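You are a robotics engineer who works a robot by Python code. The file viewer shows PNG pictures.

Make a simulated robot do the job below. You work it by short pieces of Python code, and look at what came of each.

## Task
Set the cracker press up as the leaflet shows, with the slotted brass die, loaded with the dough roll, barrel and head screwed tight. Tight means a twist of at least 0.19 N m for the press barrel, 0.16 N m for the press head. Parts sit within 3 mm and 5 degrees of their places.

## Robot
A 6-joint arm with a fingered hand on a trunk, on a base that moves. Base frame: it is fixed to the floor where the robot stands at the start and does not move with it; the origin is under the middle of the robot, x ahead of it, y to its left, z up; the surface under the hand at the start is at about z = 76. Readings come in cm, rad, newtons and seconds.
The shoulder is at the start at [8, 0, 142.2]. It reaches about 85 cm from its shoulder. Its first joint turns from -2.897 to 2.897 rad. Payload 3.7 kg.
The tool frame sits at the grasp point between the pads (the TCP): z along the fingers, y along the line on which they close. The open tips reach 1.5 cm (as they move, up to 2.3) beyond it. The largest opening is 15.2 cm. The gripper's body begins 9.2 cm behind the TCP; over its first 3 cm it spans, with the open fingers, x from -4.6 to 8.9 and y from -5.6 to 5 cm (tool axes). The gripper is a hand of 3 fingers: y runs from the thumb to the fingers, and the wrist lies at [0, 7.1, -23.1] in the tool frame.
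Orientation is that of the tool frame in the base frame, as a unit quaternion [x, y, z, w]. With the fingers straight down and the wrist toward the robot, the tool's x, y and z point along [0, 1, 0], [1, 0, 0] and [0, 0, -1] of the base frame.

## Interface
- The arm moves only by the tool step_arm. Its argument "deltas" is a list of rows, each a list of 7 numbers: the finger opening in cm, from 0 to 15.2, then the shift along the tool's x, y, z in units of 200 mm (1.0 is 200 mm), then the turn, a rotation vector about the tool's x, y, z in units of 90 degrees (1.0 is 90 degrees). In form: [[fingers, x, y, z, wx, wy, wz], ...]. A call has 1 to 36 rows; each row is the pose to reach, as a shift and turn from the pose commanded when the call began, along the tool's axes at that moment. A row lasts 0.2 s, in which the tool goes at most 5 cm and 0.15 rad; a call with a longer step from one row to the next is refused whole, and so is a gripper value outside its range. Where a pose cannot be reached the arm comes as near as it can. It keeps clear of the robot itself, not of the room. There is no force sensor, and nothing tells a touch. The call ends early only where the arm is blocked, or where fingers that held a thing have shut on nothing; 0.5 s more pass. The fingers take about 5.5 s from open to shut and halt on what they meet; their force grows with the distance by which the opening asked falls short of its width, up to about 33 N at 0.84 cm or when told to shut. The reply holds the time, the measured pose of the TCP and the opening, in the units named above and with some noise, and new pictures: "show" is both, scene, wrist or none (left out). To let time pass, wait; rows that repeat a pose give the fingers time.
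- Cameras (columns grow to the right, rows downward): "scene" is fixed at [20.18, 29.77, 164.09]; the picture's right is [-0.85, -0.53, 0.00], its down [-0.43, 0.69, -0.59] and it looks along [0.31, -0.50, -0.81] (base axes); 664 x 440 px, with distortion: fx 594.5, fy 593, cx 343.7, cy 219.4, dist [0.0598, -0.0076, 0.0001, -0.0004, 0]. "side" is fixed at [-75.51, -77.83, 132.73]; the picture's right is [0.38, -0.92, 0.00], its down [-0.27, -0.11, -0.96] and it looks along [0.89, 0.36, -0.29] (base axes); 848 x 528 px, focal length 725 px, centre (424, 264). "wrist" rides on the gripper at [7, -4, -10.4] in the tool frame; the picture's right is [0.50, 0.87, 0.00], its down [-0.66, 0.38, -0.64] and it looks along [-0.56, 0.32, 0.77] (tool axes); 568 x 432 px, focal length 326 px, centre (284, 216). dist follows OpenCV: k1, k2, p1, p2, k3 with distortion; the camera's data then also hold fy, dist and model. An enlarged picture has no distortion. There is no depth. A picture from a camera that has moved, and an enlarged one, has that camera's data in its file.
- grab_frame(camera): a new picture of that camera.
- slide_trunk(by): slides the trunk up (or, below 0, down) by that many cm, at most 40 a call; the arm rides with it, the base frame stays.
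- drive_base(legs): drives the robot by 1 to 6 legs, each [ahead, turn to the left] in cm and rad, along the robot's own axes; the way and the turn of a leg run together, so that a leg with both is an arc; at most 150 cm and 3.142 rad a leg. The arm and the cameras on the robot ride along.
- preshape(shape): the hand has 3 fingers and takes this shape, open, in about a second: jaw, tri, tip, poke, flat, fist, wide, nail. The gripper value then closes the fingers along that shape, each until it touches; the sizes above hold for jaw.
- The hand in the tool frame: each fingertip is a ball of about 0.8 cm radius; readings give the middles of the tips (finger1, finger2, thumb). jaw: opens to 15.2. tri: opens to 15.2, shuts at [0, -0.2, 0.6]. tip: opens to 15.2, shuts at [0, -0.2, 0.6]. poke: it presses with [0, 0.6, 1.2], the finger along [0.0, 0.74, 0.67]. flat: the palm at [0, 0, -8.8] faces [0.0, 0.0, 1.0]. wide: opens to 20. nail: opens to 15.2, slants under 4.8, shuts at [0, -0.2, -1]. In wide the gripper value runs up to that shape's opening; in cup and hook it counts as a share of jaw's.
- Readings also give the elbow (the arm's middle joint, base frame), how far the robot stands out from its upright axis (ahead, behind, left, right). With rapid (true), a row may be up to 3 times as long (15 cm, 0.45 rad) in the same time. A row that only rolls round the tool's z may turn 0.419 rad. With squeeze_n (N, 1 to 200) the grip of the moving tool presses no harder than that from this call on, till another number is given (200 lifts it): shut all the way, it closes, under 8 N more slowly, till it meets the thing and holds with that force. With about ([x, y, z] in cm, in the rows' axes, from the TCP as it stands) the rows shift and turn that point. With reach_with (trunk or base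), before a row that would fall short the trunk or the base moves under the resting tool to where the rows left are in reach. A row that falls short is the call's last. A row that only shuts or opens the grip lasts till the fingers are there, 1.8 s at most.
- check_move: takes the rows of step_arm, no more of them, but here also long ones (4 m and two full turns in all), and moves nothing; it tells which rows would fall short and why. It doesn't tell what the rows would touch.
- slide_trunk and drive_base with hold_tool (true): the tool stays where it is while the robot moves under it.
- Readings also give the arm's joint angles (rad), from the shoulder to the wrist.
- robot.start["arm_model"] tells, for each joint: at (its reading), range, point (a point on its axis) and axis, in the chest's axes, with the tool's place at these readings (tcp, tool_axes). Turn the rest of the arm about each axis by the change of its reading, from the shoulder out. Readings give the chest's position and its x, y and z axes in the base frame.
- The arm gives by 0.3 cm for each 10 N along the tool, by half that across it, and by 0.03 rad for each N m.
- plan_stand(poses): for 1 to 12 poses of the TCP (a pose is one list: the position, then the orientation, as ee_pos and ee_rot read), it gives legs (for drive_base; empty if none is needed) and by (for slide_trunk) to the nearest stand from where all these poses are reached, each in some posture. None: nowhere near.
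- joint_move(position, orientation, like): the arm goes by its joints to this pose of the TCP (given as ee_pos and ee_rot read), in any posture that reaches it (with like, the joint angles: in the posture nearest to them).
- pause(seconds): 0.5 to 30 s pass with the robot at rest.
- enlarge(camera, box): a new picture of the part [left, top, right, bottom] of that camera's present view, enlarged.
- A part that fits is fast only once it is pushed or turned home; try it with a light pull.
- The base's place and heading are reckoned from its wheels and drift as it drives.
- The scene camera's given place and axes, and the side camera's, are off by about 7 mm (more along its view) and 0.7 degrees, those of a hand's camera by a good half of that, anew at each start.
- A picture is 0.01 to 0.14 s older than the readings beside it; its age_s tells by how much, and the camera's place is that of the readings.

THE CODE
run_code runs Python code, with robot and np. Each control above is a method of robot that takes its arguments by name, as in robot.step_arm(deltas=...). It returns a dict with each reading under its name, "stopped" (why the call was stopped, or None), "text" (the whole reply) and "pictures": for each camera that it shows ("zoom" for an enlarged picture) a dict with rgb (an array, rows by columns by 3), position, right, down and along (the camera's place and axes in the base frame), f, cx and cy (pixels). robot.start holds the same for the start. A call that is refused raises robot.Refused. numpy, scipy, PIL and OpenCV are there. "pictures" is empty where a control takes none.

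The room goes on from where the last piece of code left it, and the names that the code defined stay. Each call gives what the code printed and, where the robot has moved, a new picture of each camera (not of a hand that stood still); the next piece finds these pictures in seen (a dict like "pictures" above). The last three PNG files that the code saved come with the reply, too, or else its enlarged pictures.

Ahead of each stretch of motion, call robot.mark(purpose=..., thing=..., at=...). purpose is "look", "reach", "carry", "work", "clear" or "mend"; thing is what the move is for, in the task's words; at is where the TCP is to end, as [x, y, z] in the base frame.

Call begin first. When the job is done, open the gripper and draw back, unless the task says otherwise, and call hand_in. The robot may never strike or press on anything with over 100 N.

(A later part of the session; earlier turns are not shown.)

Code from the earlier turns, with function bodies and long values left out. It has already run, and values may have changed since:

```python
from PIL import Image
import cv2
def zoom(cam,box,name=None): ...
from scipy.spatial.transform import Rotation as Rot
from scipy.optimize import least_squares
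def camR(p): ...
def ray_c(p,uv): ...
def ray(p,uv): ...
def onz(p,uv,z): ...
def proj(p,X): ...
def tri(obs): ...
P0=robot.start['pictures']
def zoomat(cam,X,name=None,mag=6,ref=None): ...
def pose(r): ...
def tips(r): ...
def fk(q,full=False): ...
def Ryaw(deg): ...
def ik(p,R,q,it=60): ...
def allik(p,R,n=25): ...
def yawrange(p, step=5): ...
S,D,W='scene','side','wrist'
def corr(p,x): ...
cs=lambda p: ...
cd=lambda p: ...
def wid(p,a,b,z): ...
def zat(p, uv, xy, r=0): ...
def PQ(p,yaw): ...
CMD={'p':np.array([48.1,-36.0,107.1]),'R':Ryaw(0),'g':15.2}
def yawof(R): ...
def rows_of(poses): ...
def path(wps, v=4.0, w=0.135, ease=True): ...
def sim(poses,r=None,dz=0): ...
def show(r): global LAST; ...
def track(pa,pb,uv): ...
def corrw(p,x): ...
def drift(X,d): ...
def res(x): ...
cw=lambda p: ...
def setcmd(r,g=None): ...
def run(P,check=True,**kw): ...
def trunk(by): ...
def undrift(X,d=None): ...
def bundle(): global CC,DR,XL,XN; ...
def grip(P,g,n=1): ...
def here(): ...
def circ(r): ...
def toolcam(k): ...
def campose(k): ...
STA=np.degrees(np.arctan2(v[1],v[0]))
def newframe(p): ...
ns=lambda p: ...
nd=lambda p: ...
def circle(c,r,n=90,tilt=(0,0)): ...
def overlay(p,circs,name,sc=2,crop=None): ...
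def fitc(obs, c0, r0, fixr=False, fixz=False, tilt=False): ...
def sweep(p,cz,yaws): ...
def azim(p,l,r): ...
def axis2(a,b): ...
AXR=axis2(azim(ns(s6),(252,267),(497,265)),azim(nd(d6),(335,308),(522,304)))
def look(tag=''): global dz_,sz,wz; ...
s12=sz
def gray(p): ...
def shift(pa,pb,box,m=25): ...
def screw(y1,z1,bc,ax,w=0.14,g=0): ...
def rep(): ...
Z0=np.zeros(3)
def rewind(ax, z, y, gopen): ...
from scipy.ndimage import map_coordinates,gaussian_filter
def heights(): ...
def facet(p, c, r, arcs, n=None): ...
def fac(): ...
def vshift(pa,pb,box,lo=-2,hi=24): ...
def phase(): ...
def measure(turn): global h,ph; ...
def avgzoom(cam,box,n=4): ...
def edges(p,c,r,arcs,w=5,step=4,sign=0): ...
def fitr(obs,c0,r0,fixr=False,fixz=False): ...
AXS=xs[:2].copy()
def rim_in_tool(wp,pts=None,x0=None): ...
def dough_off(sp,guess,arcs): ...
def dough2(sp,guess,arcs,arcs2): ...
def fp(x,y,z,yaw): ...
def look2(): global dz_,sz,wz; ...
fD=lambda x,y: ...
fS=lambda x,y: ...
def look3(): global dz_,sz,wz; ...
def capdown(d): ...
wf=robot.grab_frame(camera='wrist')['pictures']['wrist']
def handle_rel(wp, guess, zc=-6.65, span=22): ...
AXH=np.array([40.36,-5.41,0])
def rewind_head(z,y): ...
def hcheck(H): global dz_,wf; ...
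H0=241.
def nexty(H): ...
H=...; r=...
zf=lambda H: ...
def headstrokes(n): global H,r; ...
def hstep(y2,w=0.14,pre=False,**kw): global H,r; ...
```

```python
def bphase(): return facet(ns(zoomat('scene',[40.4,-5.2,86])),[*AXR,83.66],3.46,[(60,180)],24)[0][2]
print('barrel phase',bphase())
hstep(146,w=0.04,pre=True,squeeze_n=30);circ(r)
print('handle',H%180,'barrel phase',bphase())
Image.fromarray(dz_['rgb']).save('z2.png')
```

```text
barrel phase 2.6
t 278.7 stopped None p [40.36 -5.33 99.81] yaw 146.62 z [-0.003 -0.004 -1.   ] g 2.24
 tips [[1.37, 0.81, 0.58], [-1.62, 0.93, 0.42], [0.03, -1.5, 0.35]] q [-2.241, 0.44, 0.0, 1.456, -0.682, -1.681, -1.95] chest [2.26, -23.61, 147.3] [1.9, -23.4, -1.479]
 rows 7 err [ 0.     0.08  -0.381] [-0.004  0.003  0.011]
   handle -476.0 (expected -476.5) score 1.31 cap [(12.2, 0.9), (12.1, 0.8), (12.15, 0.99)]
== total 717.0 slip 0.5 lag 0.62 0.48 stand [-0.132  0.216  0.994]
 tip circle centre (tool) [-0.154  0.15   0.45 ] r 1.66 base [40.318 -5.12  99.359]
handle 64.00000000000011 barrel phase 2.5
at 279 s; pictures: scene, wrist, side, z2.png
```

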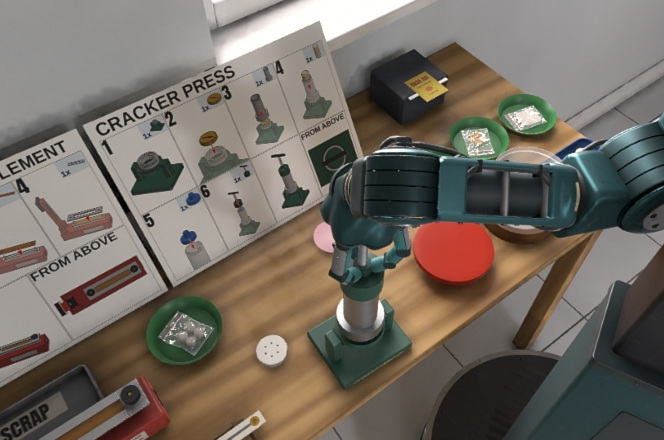

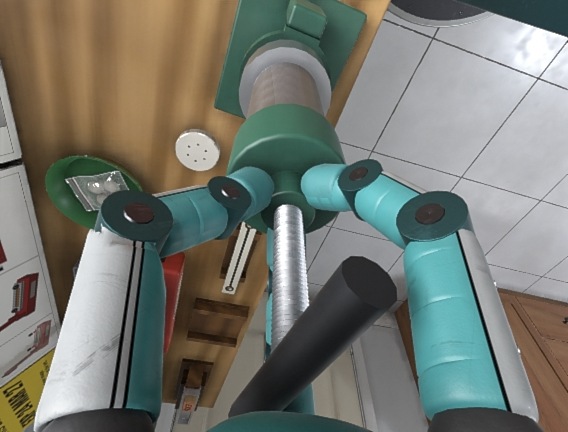

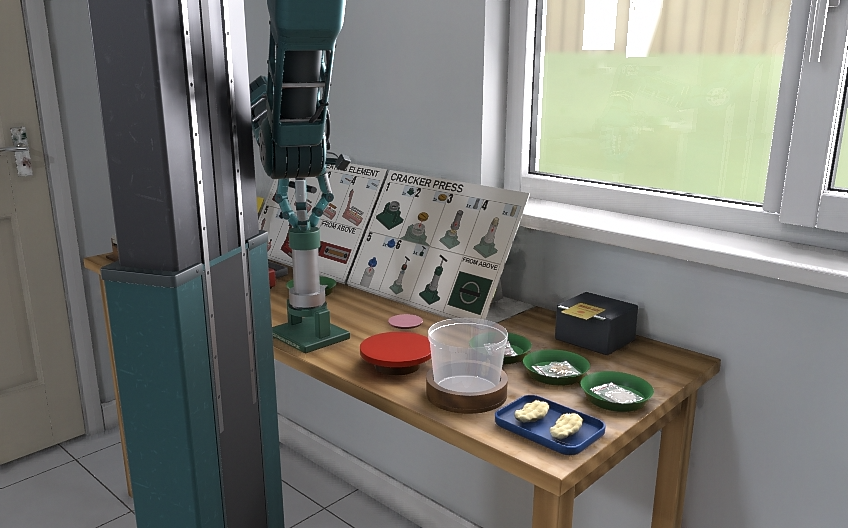

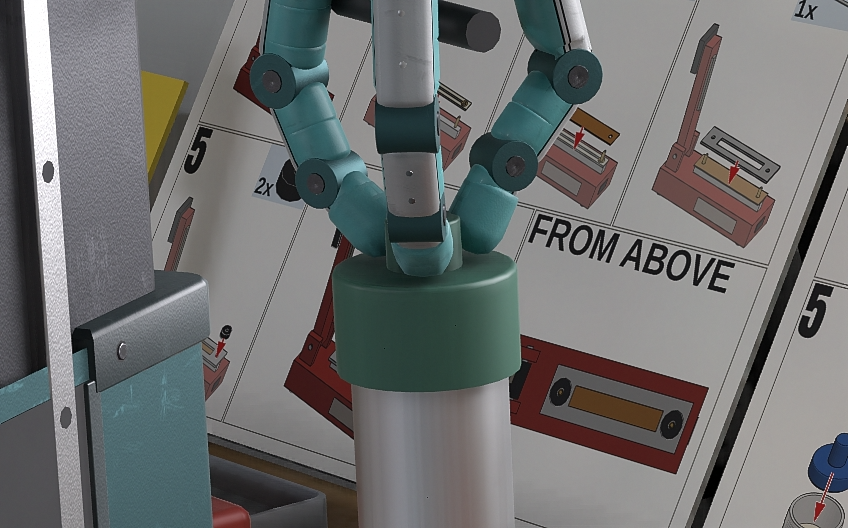

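```python
wfA=wf;dA=dz_
e=onz(nd(dz_),(483.5,31.5),94.96+11.64);print(e[:2]-AXR,np.degrees(np.arctan2(*(e[:2]-AXR)[::-1]))%180)
y=144.0
P=[(CMD['p'].copy(),Ryaw(a),0) for a in(145.4,144.6,144.0)]
r=run(P);H=hcheck(H-2);print('lag',yawof(pose(r)[1])-y,yawof(campose(wf)[1])-y,'handle',H%180,'barrel phase',bphase())
print('handle end shift px',shift(dA,dz_,(462,12,504,52),10))
def handrot(wa,wb):
    # true turn of the hand between two wrist pictures, from the floor and table
    A=cv2.cvtColor(wa['rgb'],cv2.COLOR_RGB2GRAY);B=cv2.cvtColor(wb['rgb'],cv2.COLOR_RGB2GRAY)
    m=np.zeros_like(A);m[5:185,400:563]=255;m[185:300,490:563]=255
    pa=cv2.goodFeaturesToTrack(A,60,0.02,8,mask=m);pb,ok,_=cv2.calcOpticalFlowPyrLK(A,B,pa,None,winSize=(21,21),maxLevel=2)
    k=cw(wa);da=ray(k,pa[ok==1])[1];db=ray(k,pb[ok==1])[1]
    d=np.degrees(np.angle(np.exp(1j*(np.arctan2(da[:,1],da[:,0])-np.arctan2(db[:,1],db[:,0])))));sel=da[:,2]>-0.8
    return np.median(d[sel]),np.percentile(d[sel],[25,75]),sel.sum()
print('hand turned',handrot(wfA,wf))
Image.fromarray(dz_['rgb']).save('z2.png')
```

```text
[-1.735 -3.584] 64.17052477591817
t 279.6 stopped None p [40.34 -5.33 99.82] yaw 144.41 z [ 0.002 -0.004 -1.   ] g 2.24
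 tips [[1.37, 0.81, 0.58], [-1.62, 0.93, 0.42], [0.0, -1.57, 0.36]] q [-2.246, 0.445, 0.0, 1.445, -0.696, -1.702, -1.913] chest [2.29, -23.64, 147.3] [1.9, -23.41, -1.479]
 rows 3 err [-0.02   0.08  -0.371] [-0.004 -0.002  0.007]
   handle -478.5 (expected -478.0) score 1.35 cap [(12.2, 0.9), (12.1, 0.76), (12.2, 0.99)]
lag 0.4118336759957799 0.265190411875011 handle 61.500000000000114 barrel phase 2.5
handle end shift px [-3.952  0.668  0.973]
hand turned (np.float64(-0.8298187921701362), array([-2.344, -0.424]), np.int64(21))
at 280 s; pictures: scene, wrist, side, z2.png
```

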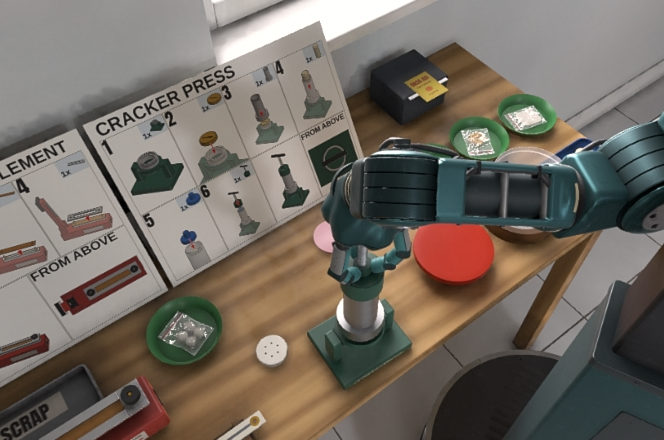

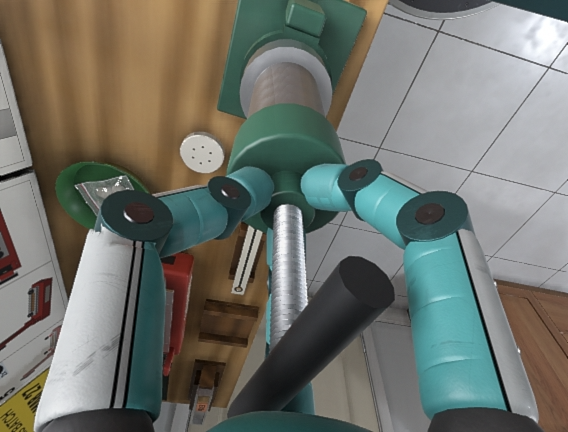

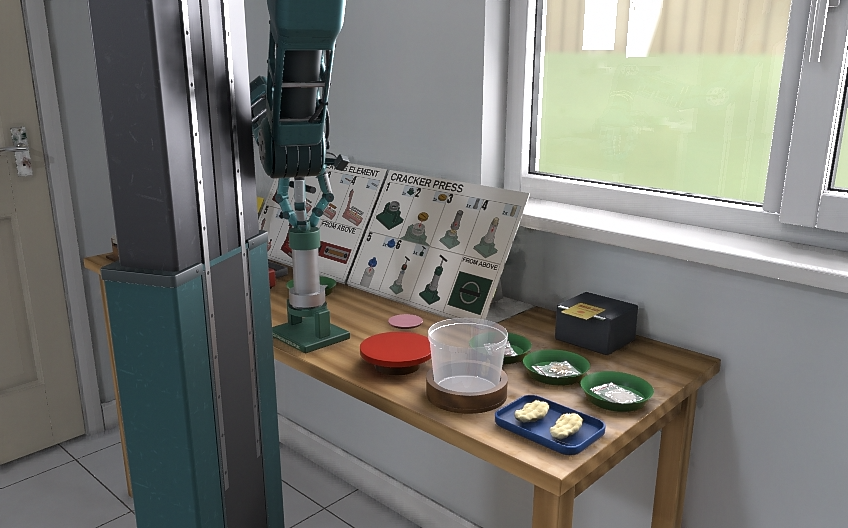

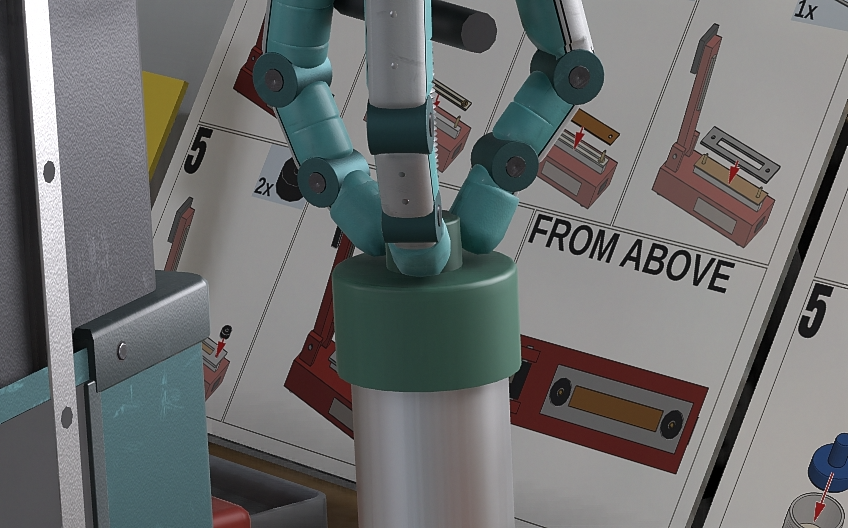

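```python
def avgframe(n=5):
    ps=[robot.grab_frame(camera='wrist')['pictures']['wrist'] for i in range(n)];p=dict(ps[0]);p['g']=np.mean([gray(k) for k in ps],0);return p
def align(wa,wb,regs):
    k=cw(wa);hp=lambda g:gaussian_filter(g,1.0)-gaussian_filter(g,6);A=hp(wa['g']);B=hp(wb['g']);X=[];V=[]
    gm=np.hypot(*np.gradient(A))
    for (l,t,r_,b_),z in regs:
        yy,xx=np.mgrid[t:b_,l:r_];m=gm[yy,xx]>2.5;uv=np.c_[xx[m],yy[m]];X.append(onz(k,uv,z));V.append(A[yy[m],xx[m]])
    X=np.vstack(X);V=np.concatenate(V);c=campose(wa)[0]
    def f(x):
        Y=Rot.from_rotvec(x[:3]*1e-2).inv().apply(X-c-x[3:]*.1)+c;U=proj(k,Y);return map_coordinates(B,[U[:,1],U[:,0]],order=1,mode='nearest')-V
    best=None
    for z0 in(0,-.5,-1):
        s=least_squares(lambda x:f(x-1),np.r_[1,1,1+z0,1,1,1.],loss='soft_l1',f_scale=2,diff_step=1e-2)
        if best is None or s.cost<best.cost: best=s
    x=best.x-1;print('rot (rad)',np.round(x[:3]*1e-2,4).tolist(),'shift',x[3:]*.1,'res %.2f / %.2f'%(np.std(best.fun),np.std(f(np.zeros(6)))),len(V));return x
wa=avgframe();dA=zoomat('side',[40.4,-5.3,99])
robot.mark(purpose='clear',thing='press head',at=CMD['p'].tolist())
r=run(grip(here(),3.0)[1:])
wb=avgframe();dz_=zoomat('side',[40.4,-5.3,99])
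REG=[((440,25,560,180),0),((345,85,440,150),0),((490,185,560,270),0),((175,125,232,180),77.1),((214,10,250,120),77.5),((335,5,375,70),77.5),((50,155,125,190),78.3)]
x=align(wa,wb,REG);print('twist about %.2f N m'%(-x[2]*1e-2/0.03))
print('handle end shift',shift(dA,dz_,(458,12,500,52),10),'near finger',shift(dA,dz_,(370,5,430,100),10))
Image.fromarray(dz_['rgb']).save('z2.png')
```

```text
t 280.6 stopped None p [ 40.44  -5.17 100.1 ] yaw 143.85 z [ 0.004  0.    -1.   ] g 3.0
 tips [[1.82, 0.98, 0.56], [-1.78, 1.0, 0.46], [0.05, -2.01, 0.43]] q [-2.246, 0.45, 0.0, 1.442, -0.696, -1.703, -1.906] chest [2.24, -23.54, 147.38] [1.9, -23.4, -1.479]
 rows 1 err [ 0.08   0.24  -0.091] [ 0.    -0.004 -0.003]
rot (rad) [0.0025, -0.0019, -0.0084] shift [0.056 0.255 0.131] res 6.66 / 17.64 9544
twist about 0.28 N m
handle end shift [-0.544  0.094  0.97 ] near finger [-8.872 -5.     0.831]
at 281 s; pictures: scene, wrist, side, z2.png
```

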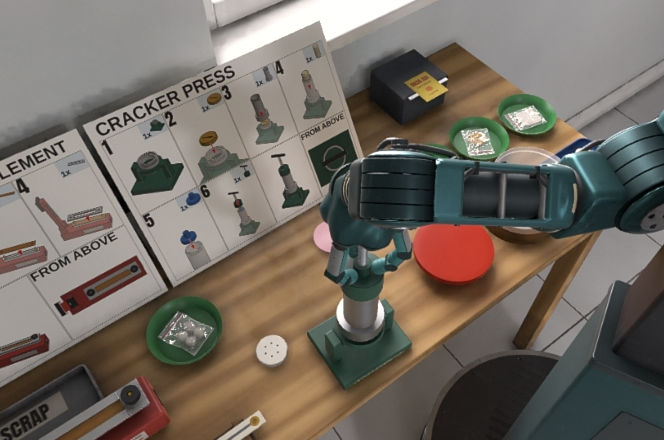

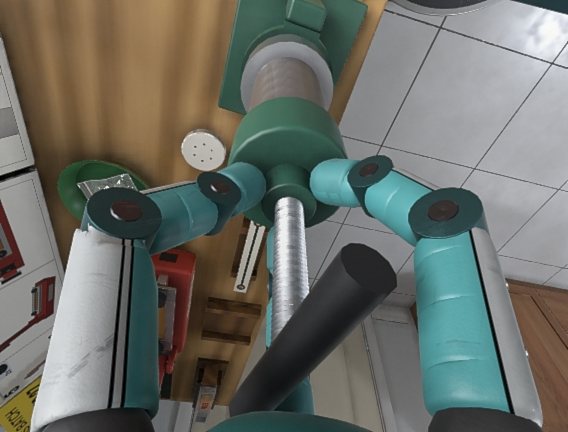

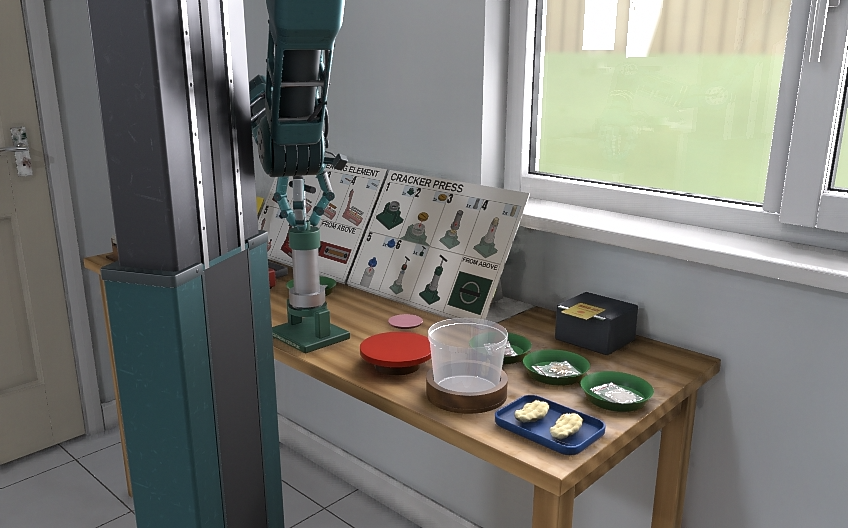

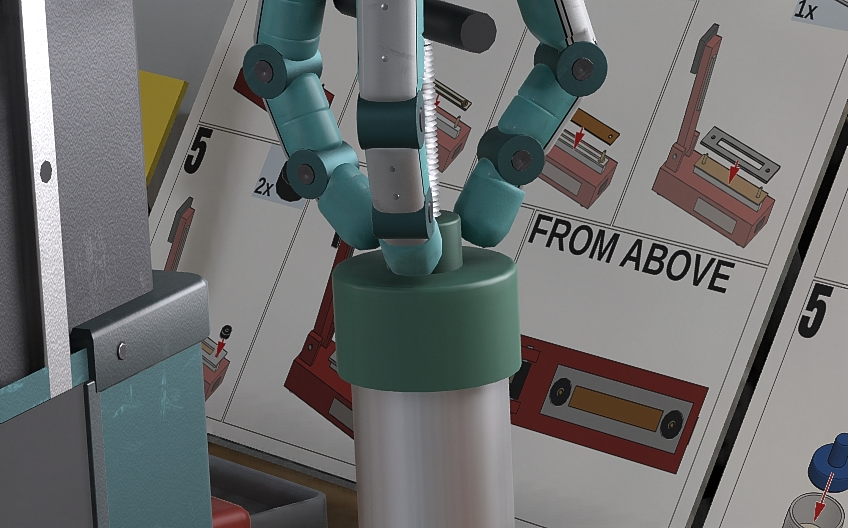

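```python
p=CMD['p'].copy()
robot.mark(purpose='clear',thing='press head',at=[47,-22,110.5])
P=[(p+[0,0,dz],Ryaw(y),g) for dz,y,g in[(.2,145,3.55),(.6,147,4.1),(1.0,149,4.65),(1.4,151,5.2),(1.8,152,5.75),(2.2,153,6.3),(2.7,153,6.85),(3.2,153,7.4),(3.8,153,7.95),(4.6,153,8.5),(5.7,153,9.05),(7,154,9.6),(8.4,155,10.1),(9.6,156,10.6)]]
a=P[-1][0];b_=np.array([47,-22,110.5])
for i,u in enumerate((.03,.13,.3,.5,.7,.86,.96,1)):
    q=a+u*(b_-a);q[2]=110.5;P.append((q,Ryaw(156),min(13,11.1+.5*i)))
print(sim(P)[-10:])
r=run(P)
dF=zoomat('side',[40.4,-5.3,92],'z1.png',2.6)
sF=zoomat('scene',[40.4,-5.3,91],'z2.png',2.4)
sF2=zoomat('scene',[40.4,-5.3,102],'z3.png',5)
print('barrel phase',bphase(),'stand',shift(s12,zoomat('scene',[40.4,-5.2,86]),(40,300,230,420)),'cap',capdown(zoomat('side',[40.4,-5.3,99])))
```

```text
[[-2.232  0.495  1.709 -0.666 -1.834 -2.254  1.   ]
 [-2.231  0.509  1.734 -0.665 -1.856 -2.292  1.   ]
 [-2.219  0.515  1.754 -0.665 -1.871 -2.316  1.   ]
 [-2.179  0.501  1.782 -0.649 -1.863 -2.35   1.   ]
 [-2.108  0.48   1.821 -0.617 -1.846 -2.406  1.   ]
 [-2.022  0.462  1.853 -0.576 -1.822 -2.469  1.   ]
 [-1.932  0.452  1.872 -0.529 -1.795 -2.531  1.   ]
 [-1.86   0.45   1.876 -0.49  -1.771 -2.579  1.   ]
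 [-1.815  0.451  1.875 -0.465 -1.756 -2.609  1.   ]
 [-1.797  0.452  1.873 -0.454 -1.749 -2.62   1.   ]]
t 285.5 stopped None p [ 46.89 -21.72 110.18] yaw 156.33 z [-0.002 -0.001 -1.   ] g 12.9
 tips [[6.37, 3.68, 0.56], [-6.25, 3.6, 0.7], [-0.02, -7.29, 0.57]] q [-1.805, 0.449, 0.0, 1.869, -0.457, -1.744, -2.615] chest [2.25, -23.54, 147.38] [1.9, -23.4, -1.479]
 rows 22 err [-0.11  0.28 -0.32] [-0.001  0.002  0.006]
barrel phase 2.5 stand [-0.142  0.231  0.993] cap [(12.1, 0.65), (12.3, 0.76), (12.4, 0.99)]
at 285 s; pictures: scene, wrist, side, z1.png, z2.png, z3.png
```

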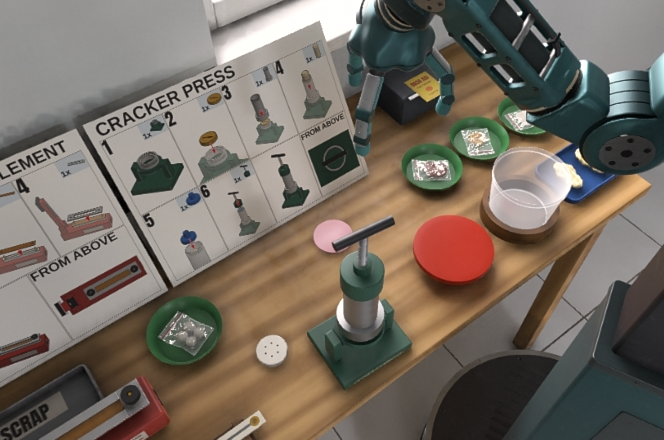

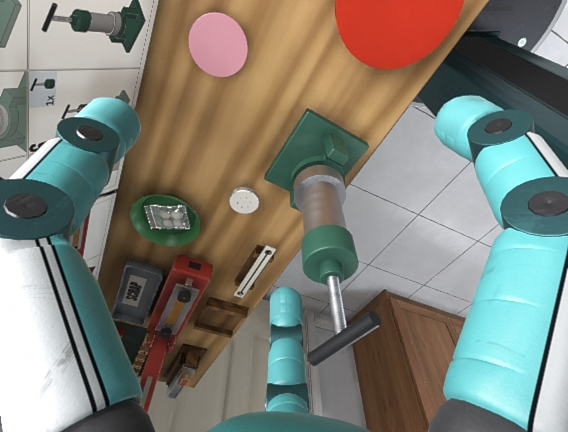

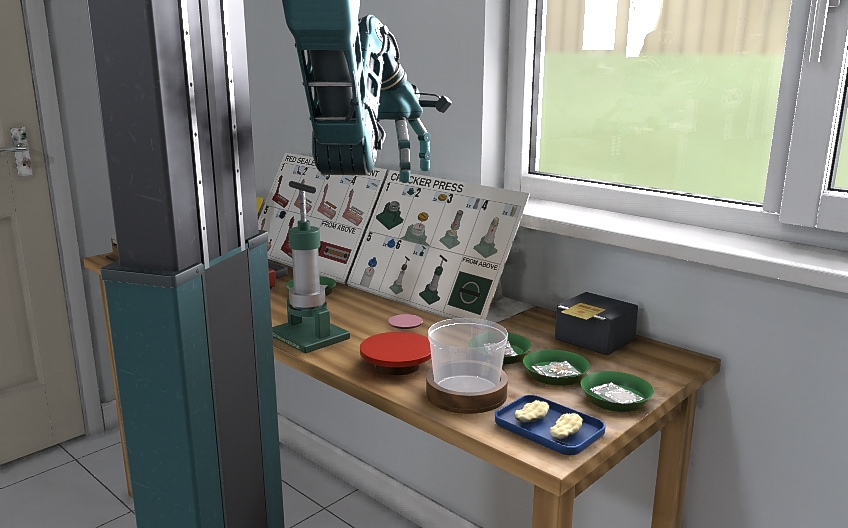

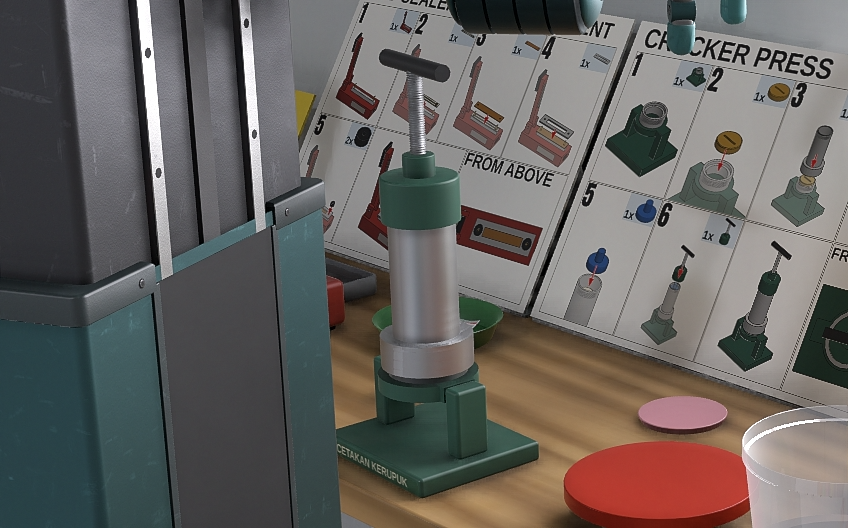

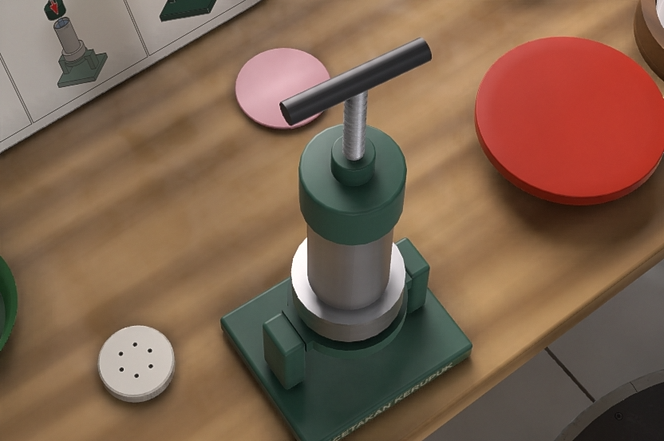

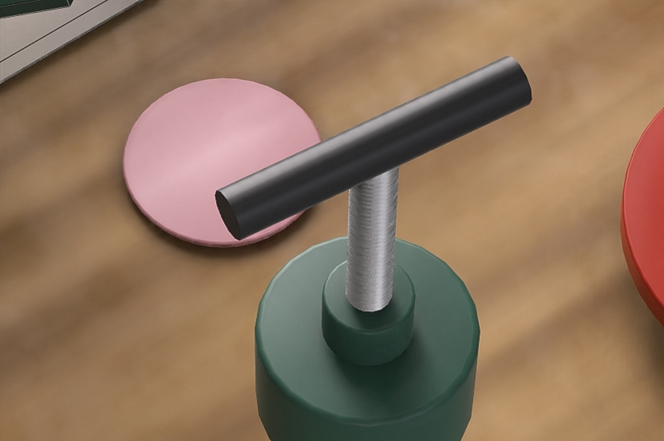

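```python
e=onz(ns(sF2),[(228.5,215),(519.5,80)],106.6);v=e[0]-e[1];print('handle',np.degrees(np.arctan2(v[1],v[0])),'posts',STA,'centre off',e.mean(0)[:2]-AXS)
dn=robot.grab_frame(camera='side')['pictures']['side'];sn=robot.grab_frame(camera='scene')['pictures']['scene']
for n,bx in dict(tub=(425,345,510,412),tray=(495,395,607,453),box=(555,292,640,355),bowl=(580,370,655,410),bowl2=(522,348,592,385),leaflet=(450,215,520,315)).items(): print(n,shift(P0[D],dn,bx,8))
for n,bx in dict(red=(412,214,496,286),white=(255,334,290,368),bowl=(146,296,224,365),bowl3=(400,143,464,192)).items(): print(n,shift(P0[S],sn,bx,8))
```

```text
handle 61.64648246505998 posts 66.21365273554888 centre off [-0.037  0.02 ]
tub [-0.009  0.002  0.999]
tray [0.006 0.011 1.   ]
box [ 0.026 -0.02   0.994]
bowl [0.003 0.006 0.995]
bowl2 [0.001 0.002 0.999]
leaflet [ 0.007 -0.     0.972]
red [ 0.121 -0.047  0.981]
white [-0.014 -0.088  0.996]
bowl [-0.006  0.003  0.997]
bowl3 [0.006 0.008 0.998]
at 285 s; pictures: none, as the robot has not moved
```

Request:
hand_in()

```text
Handed in.
```

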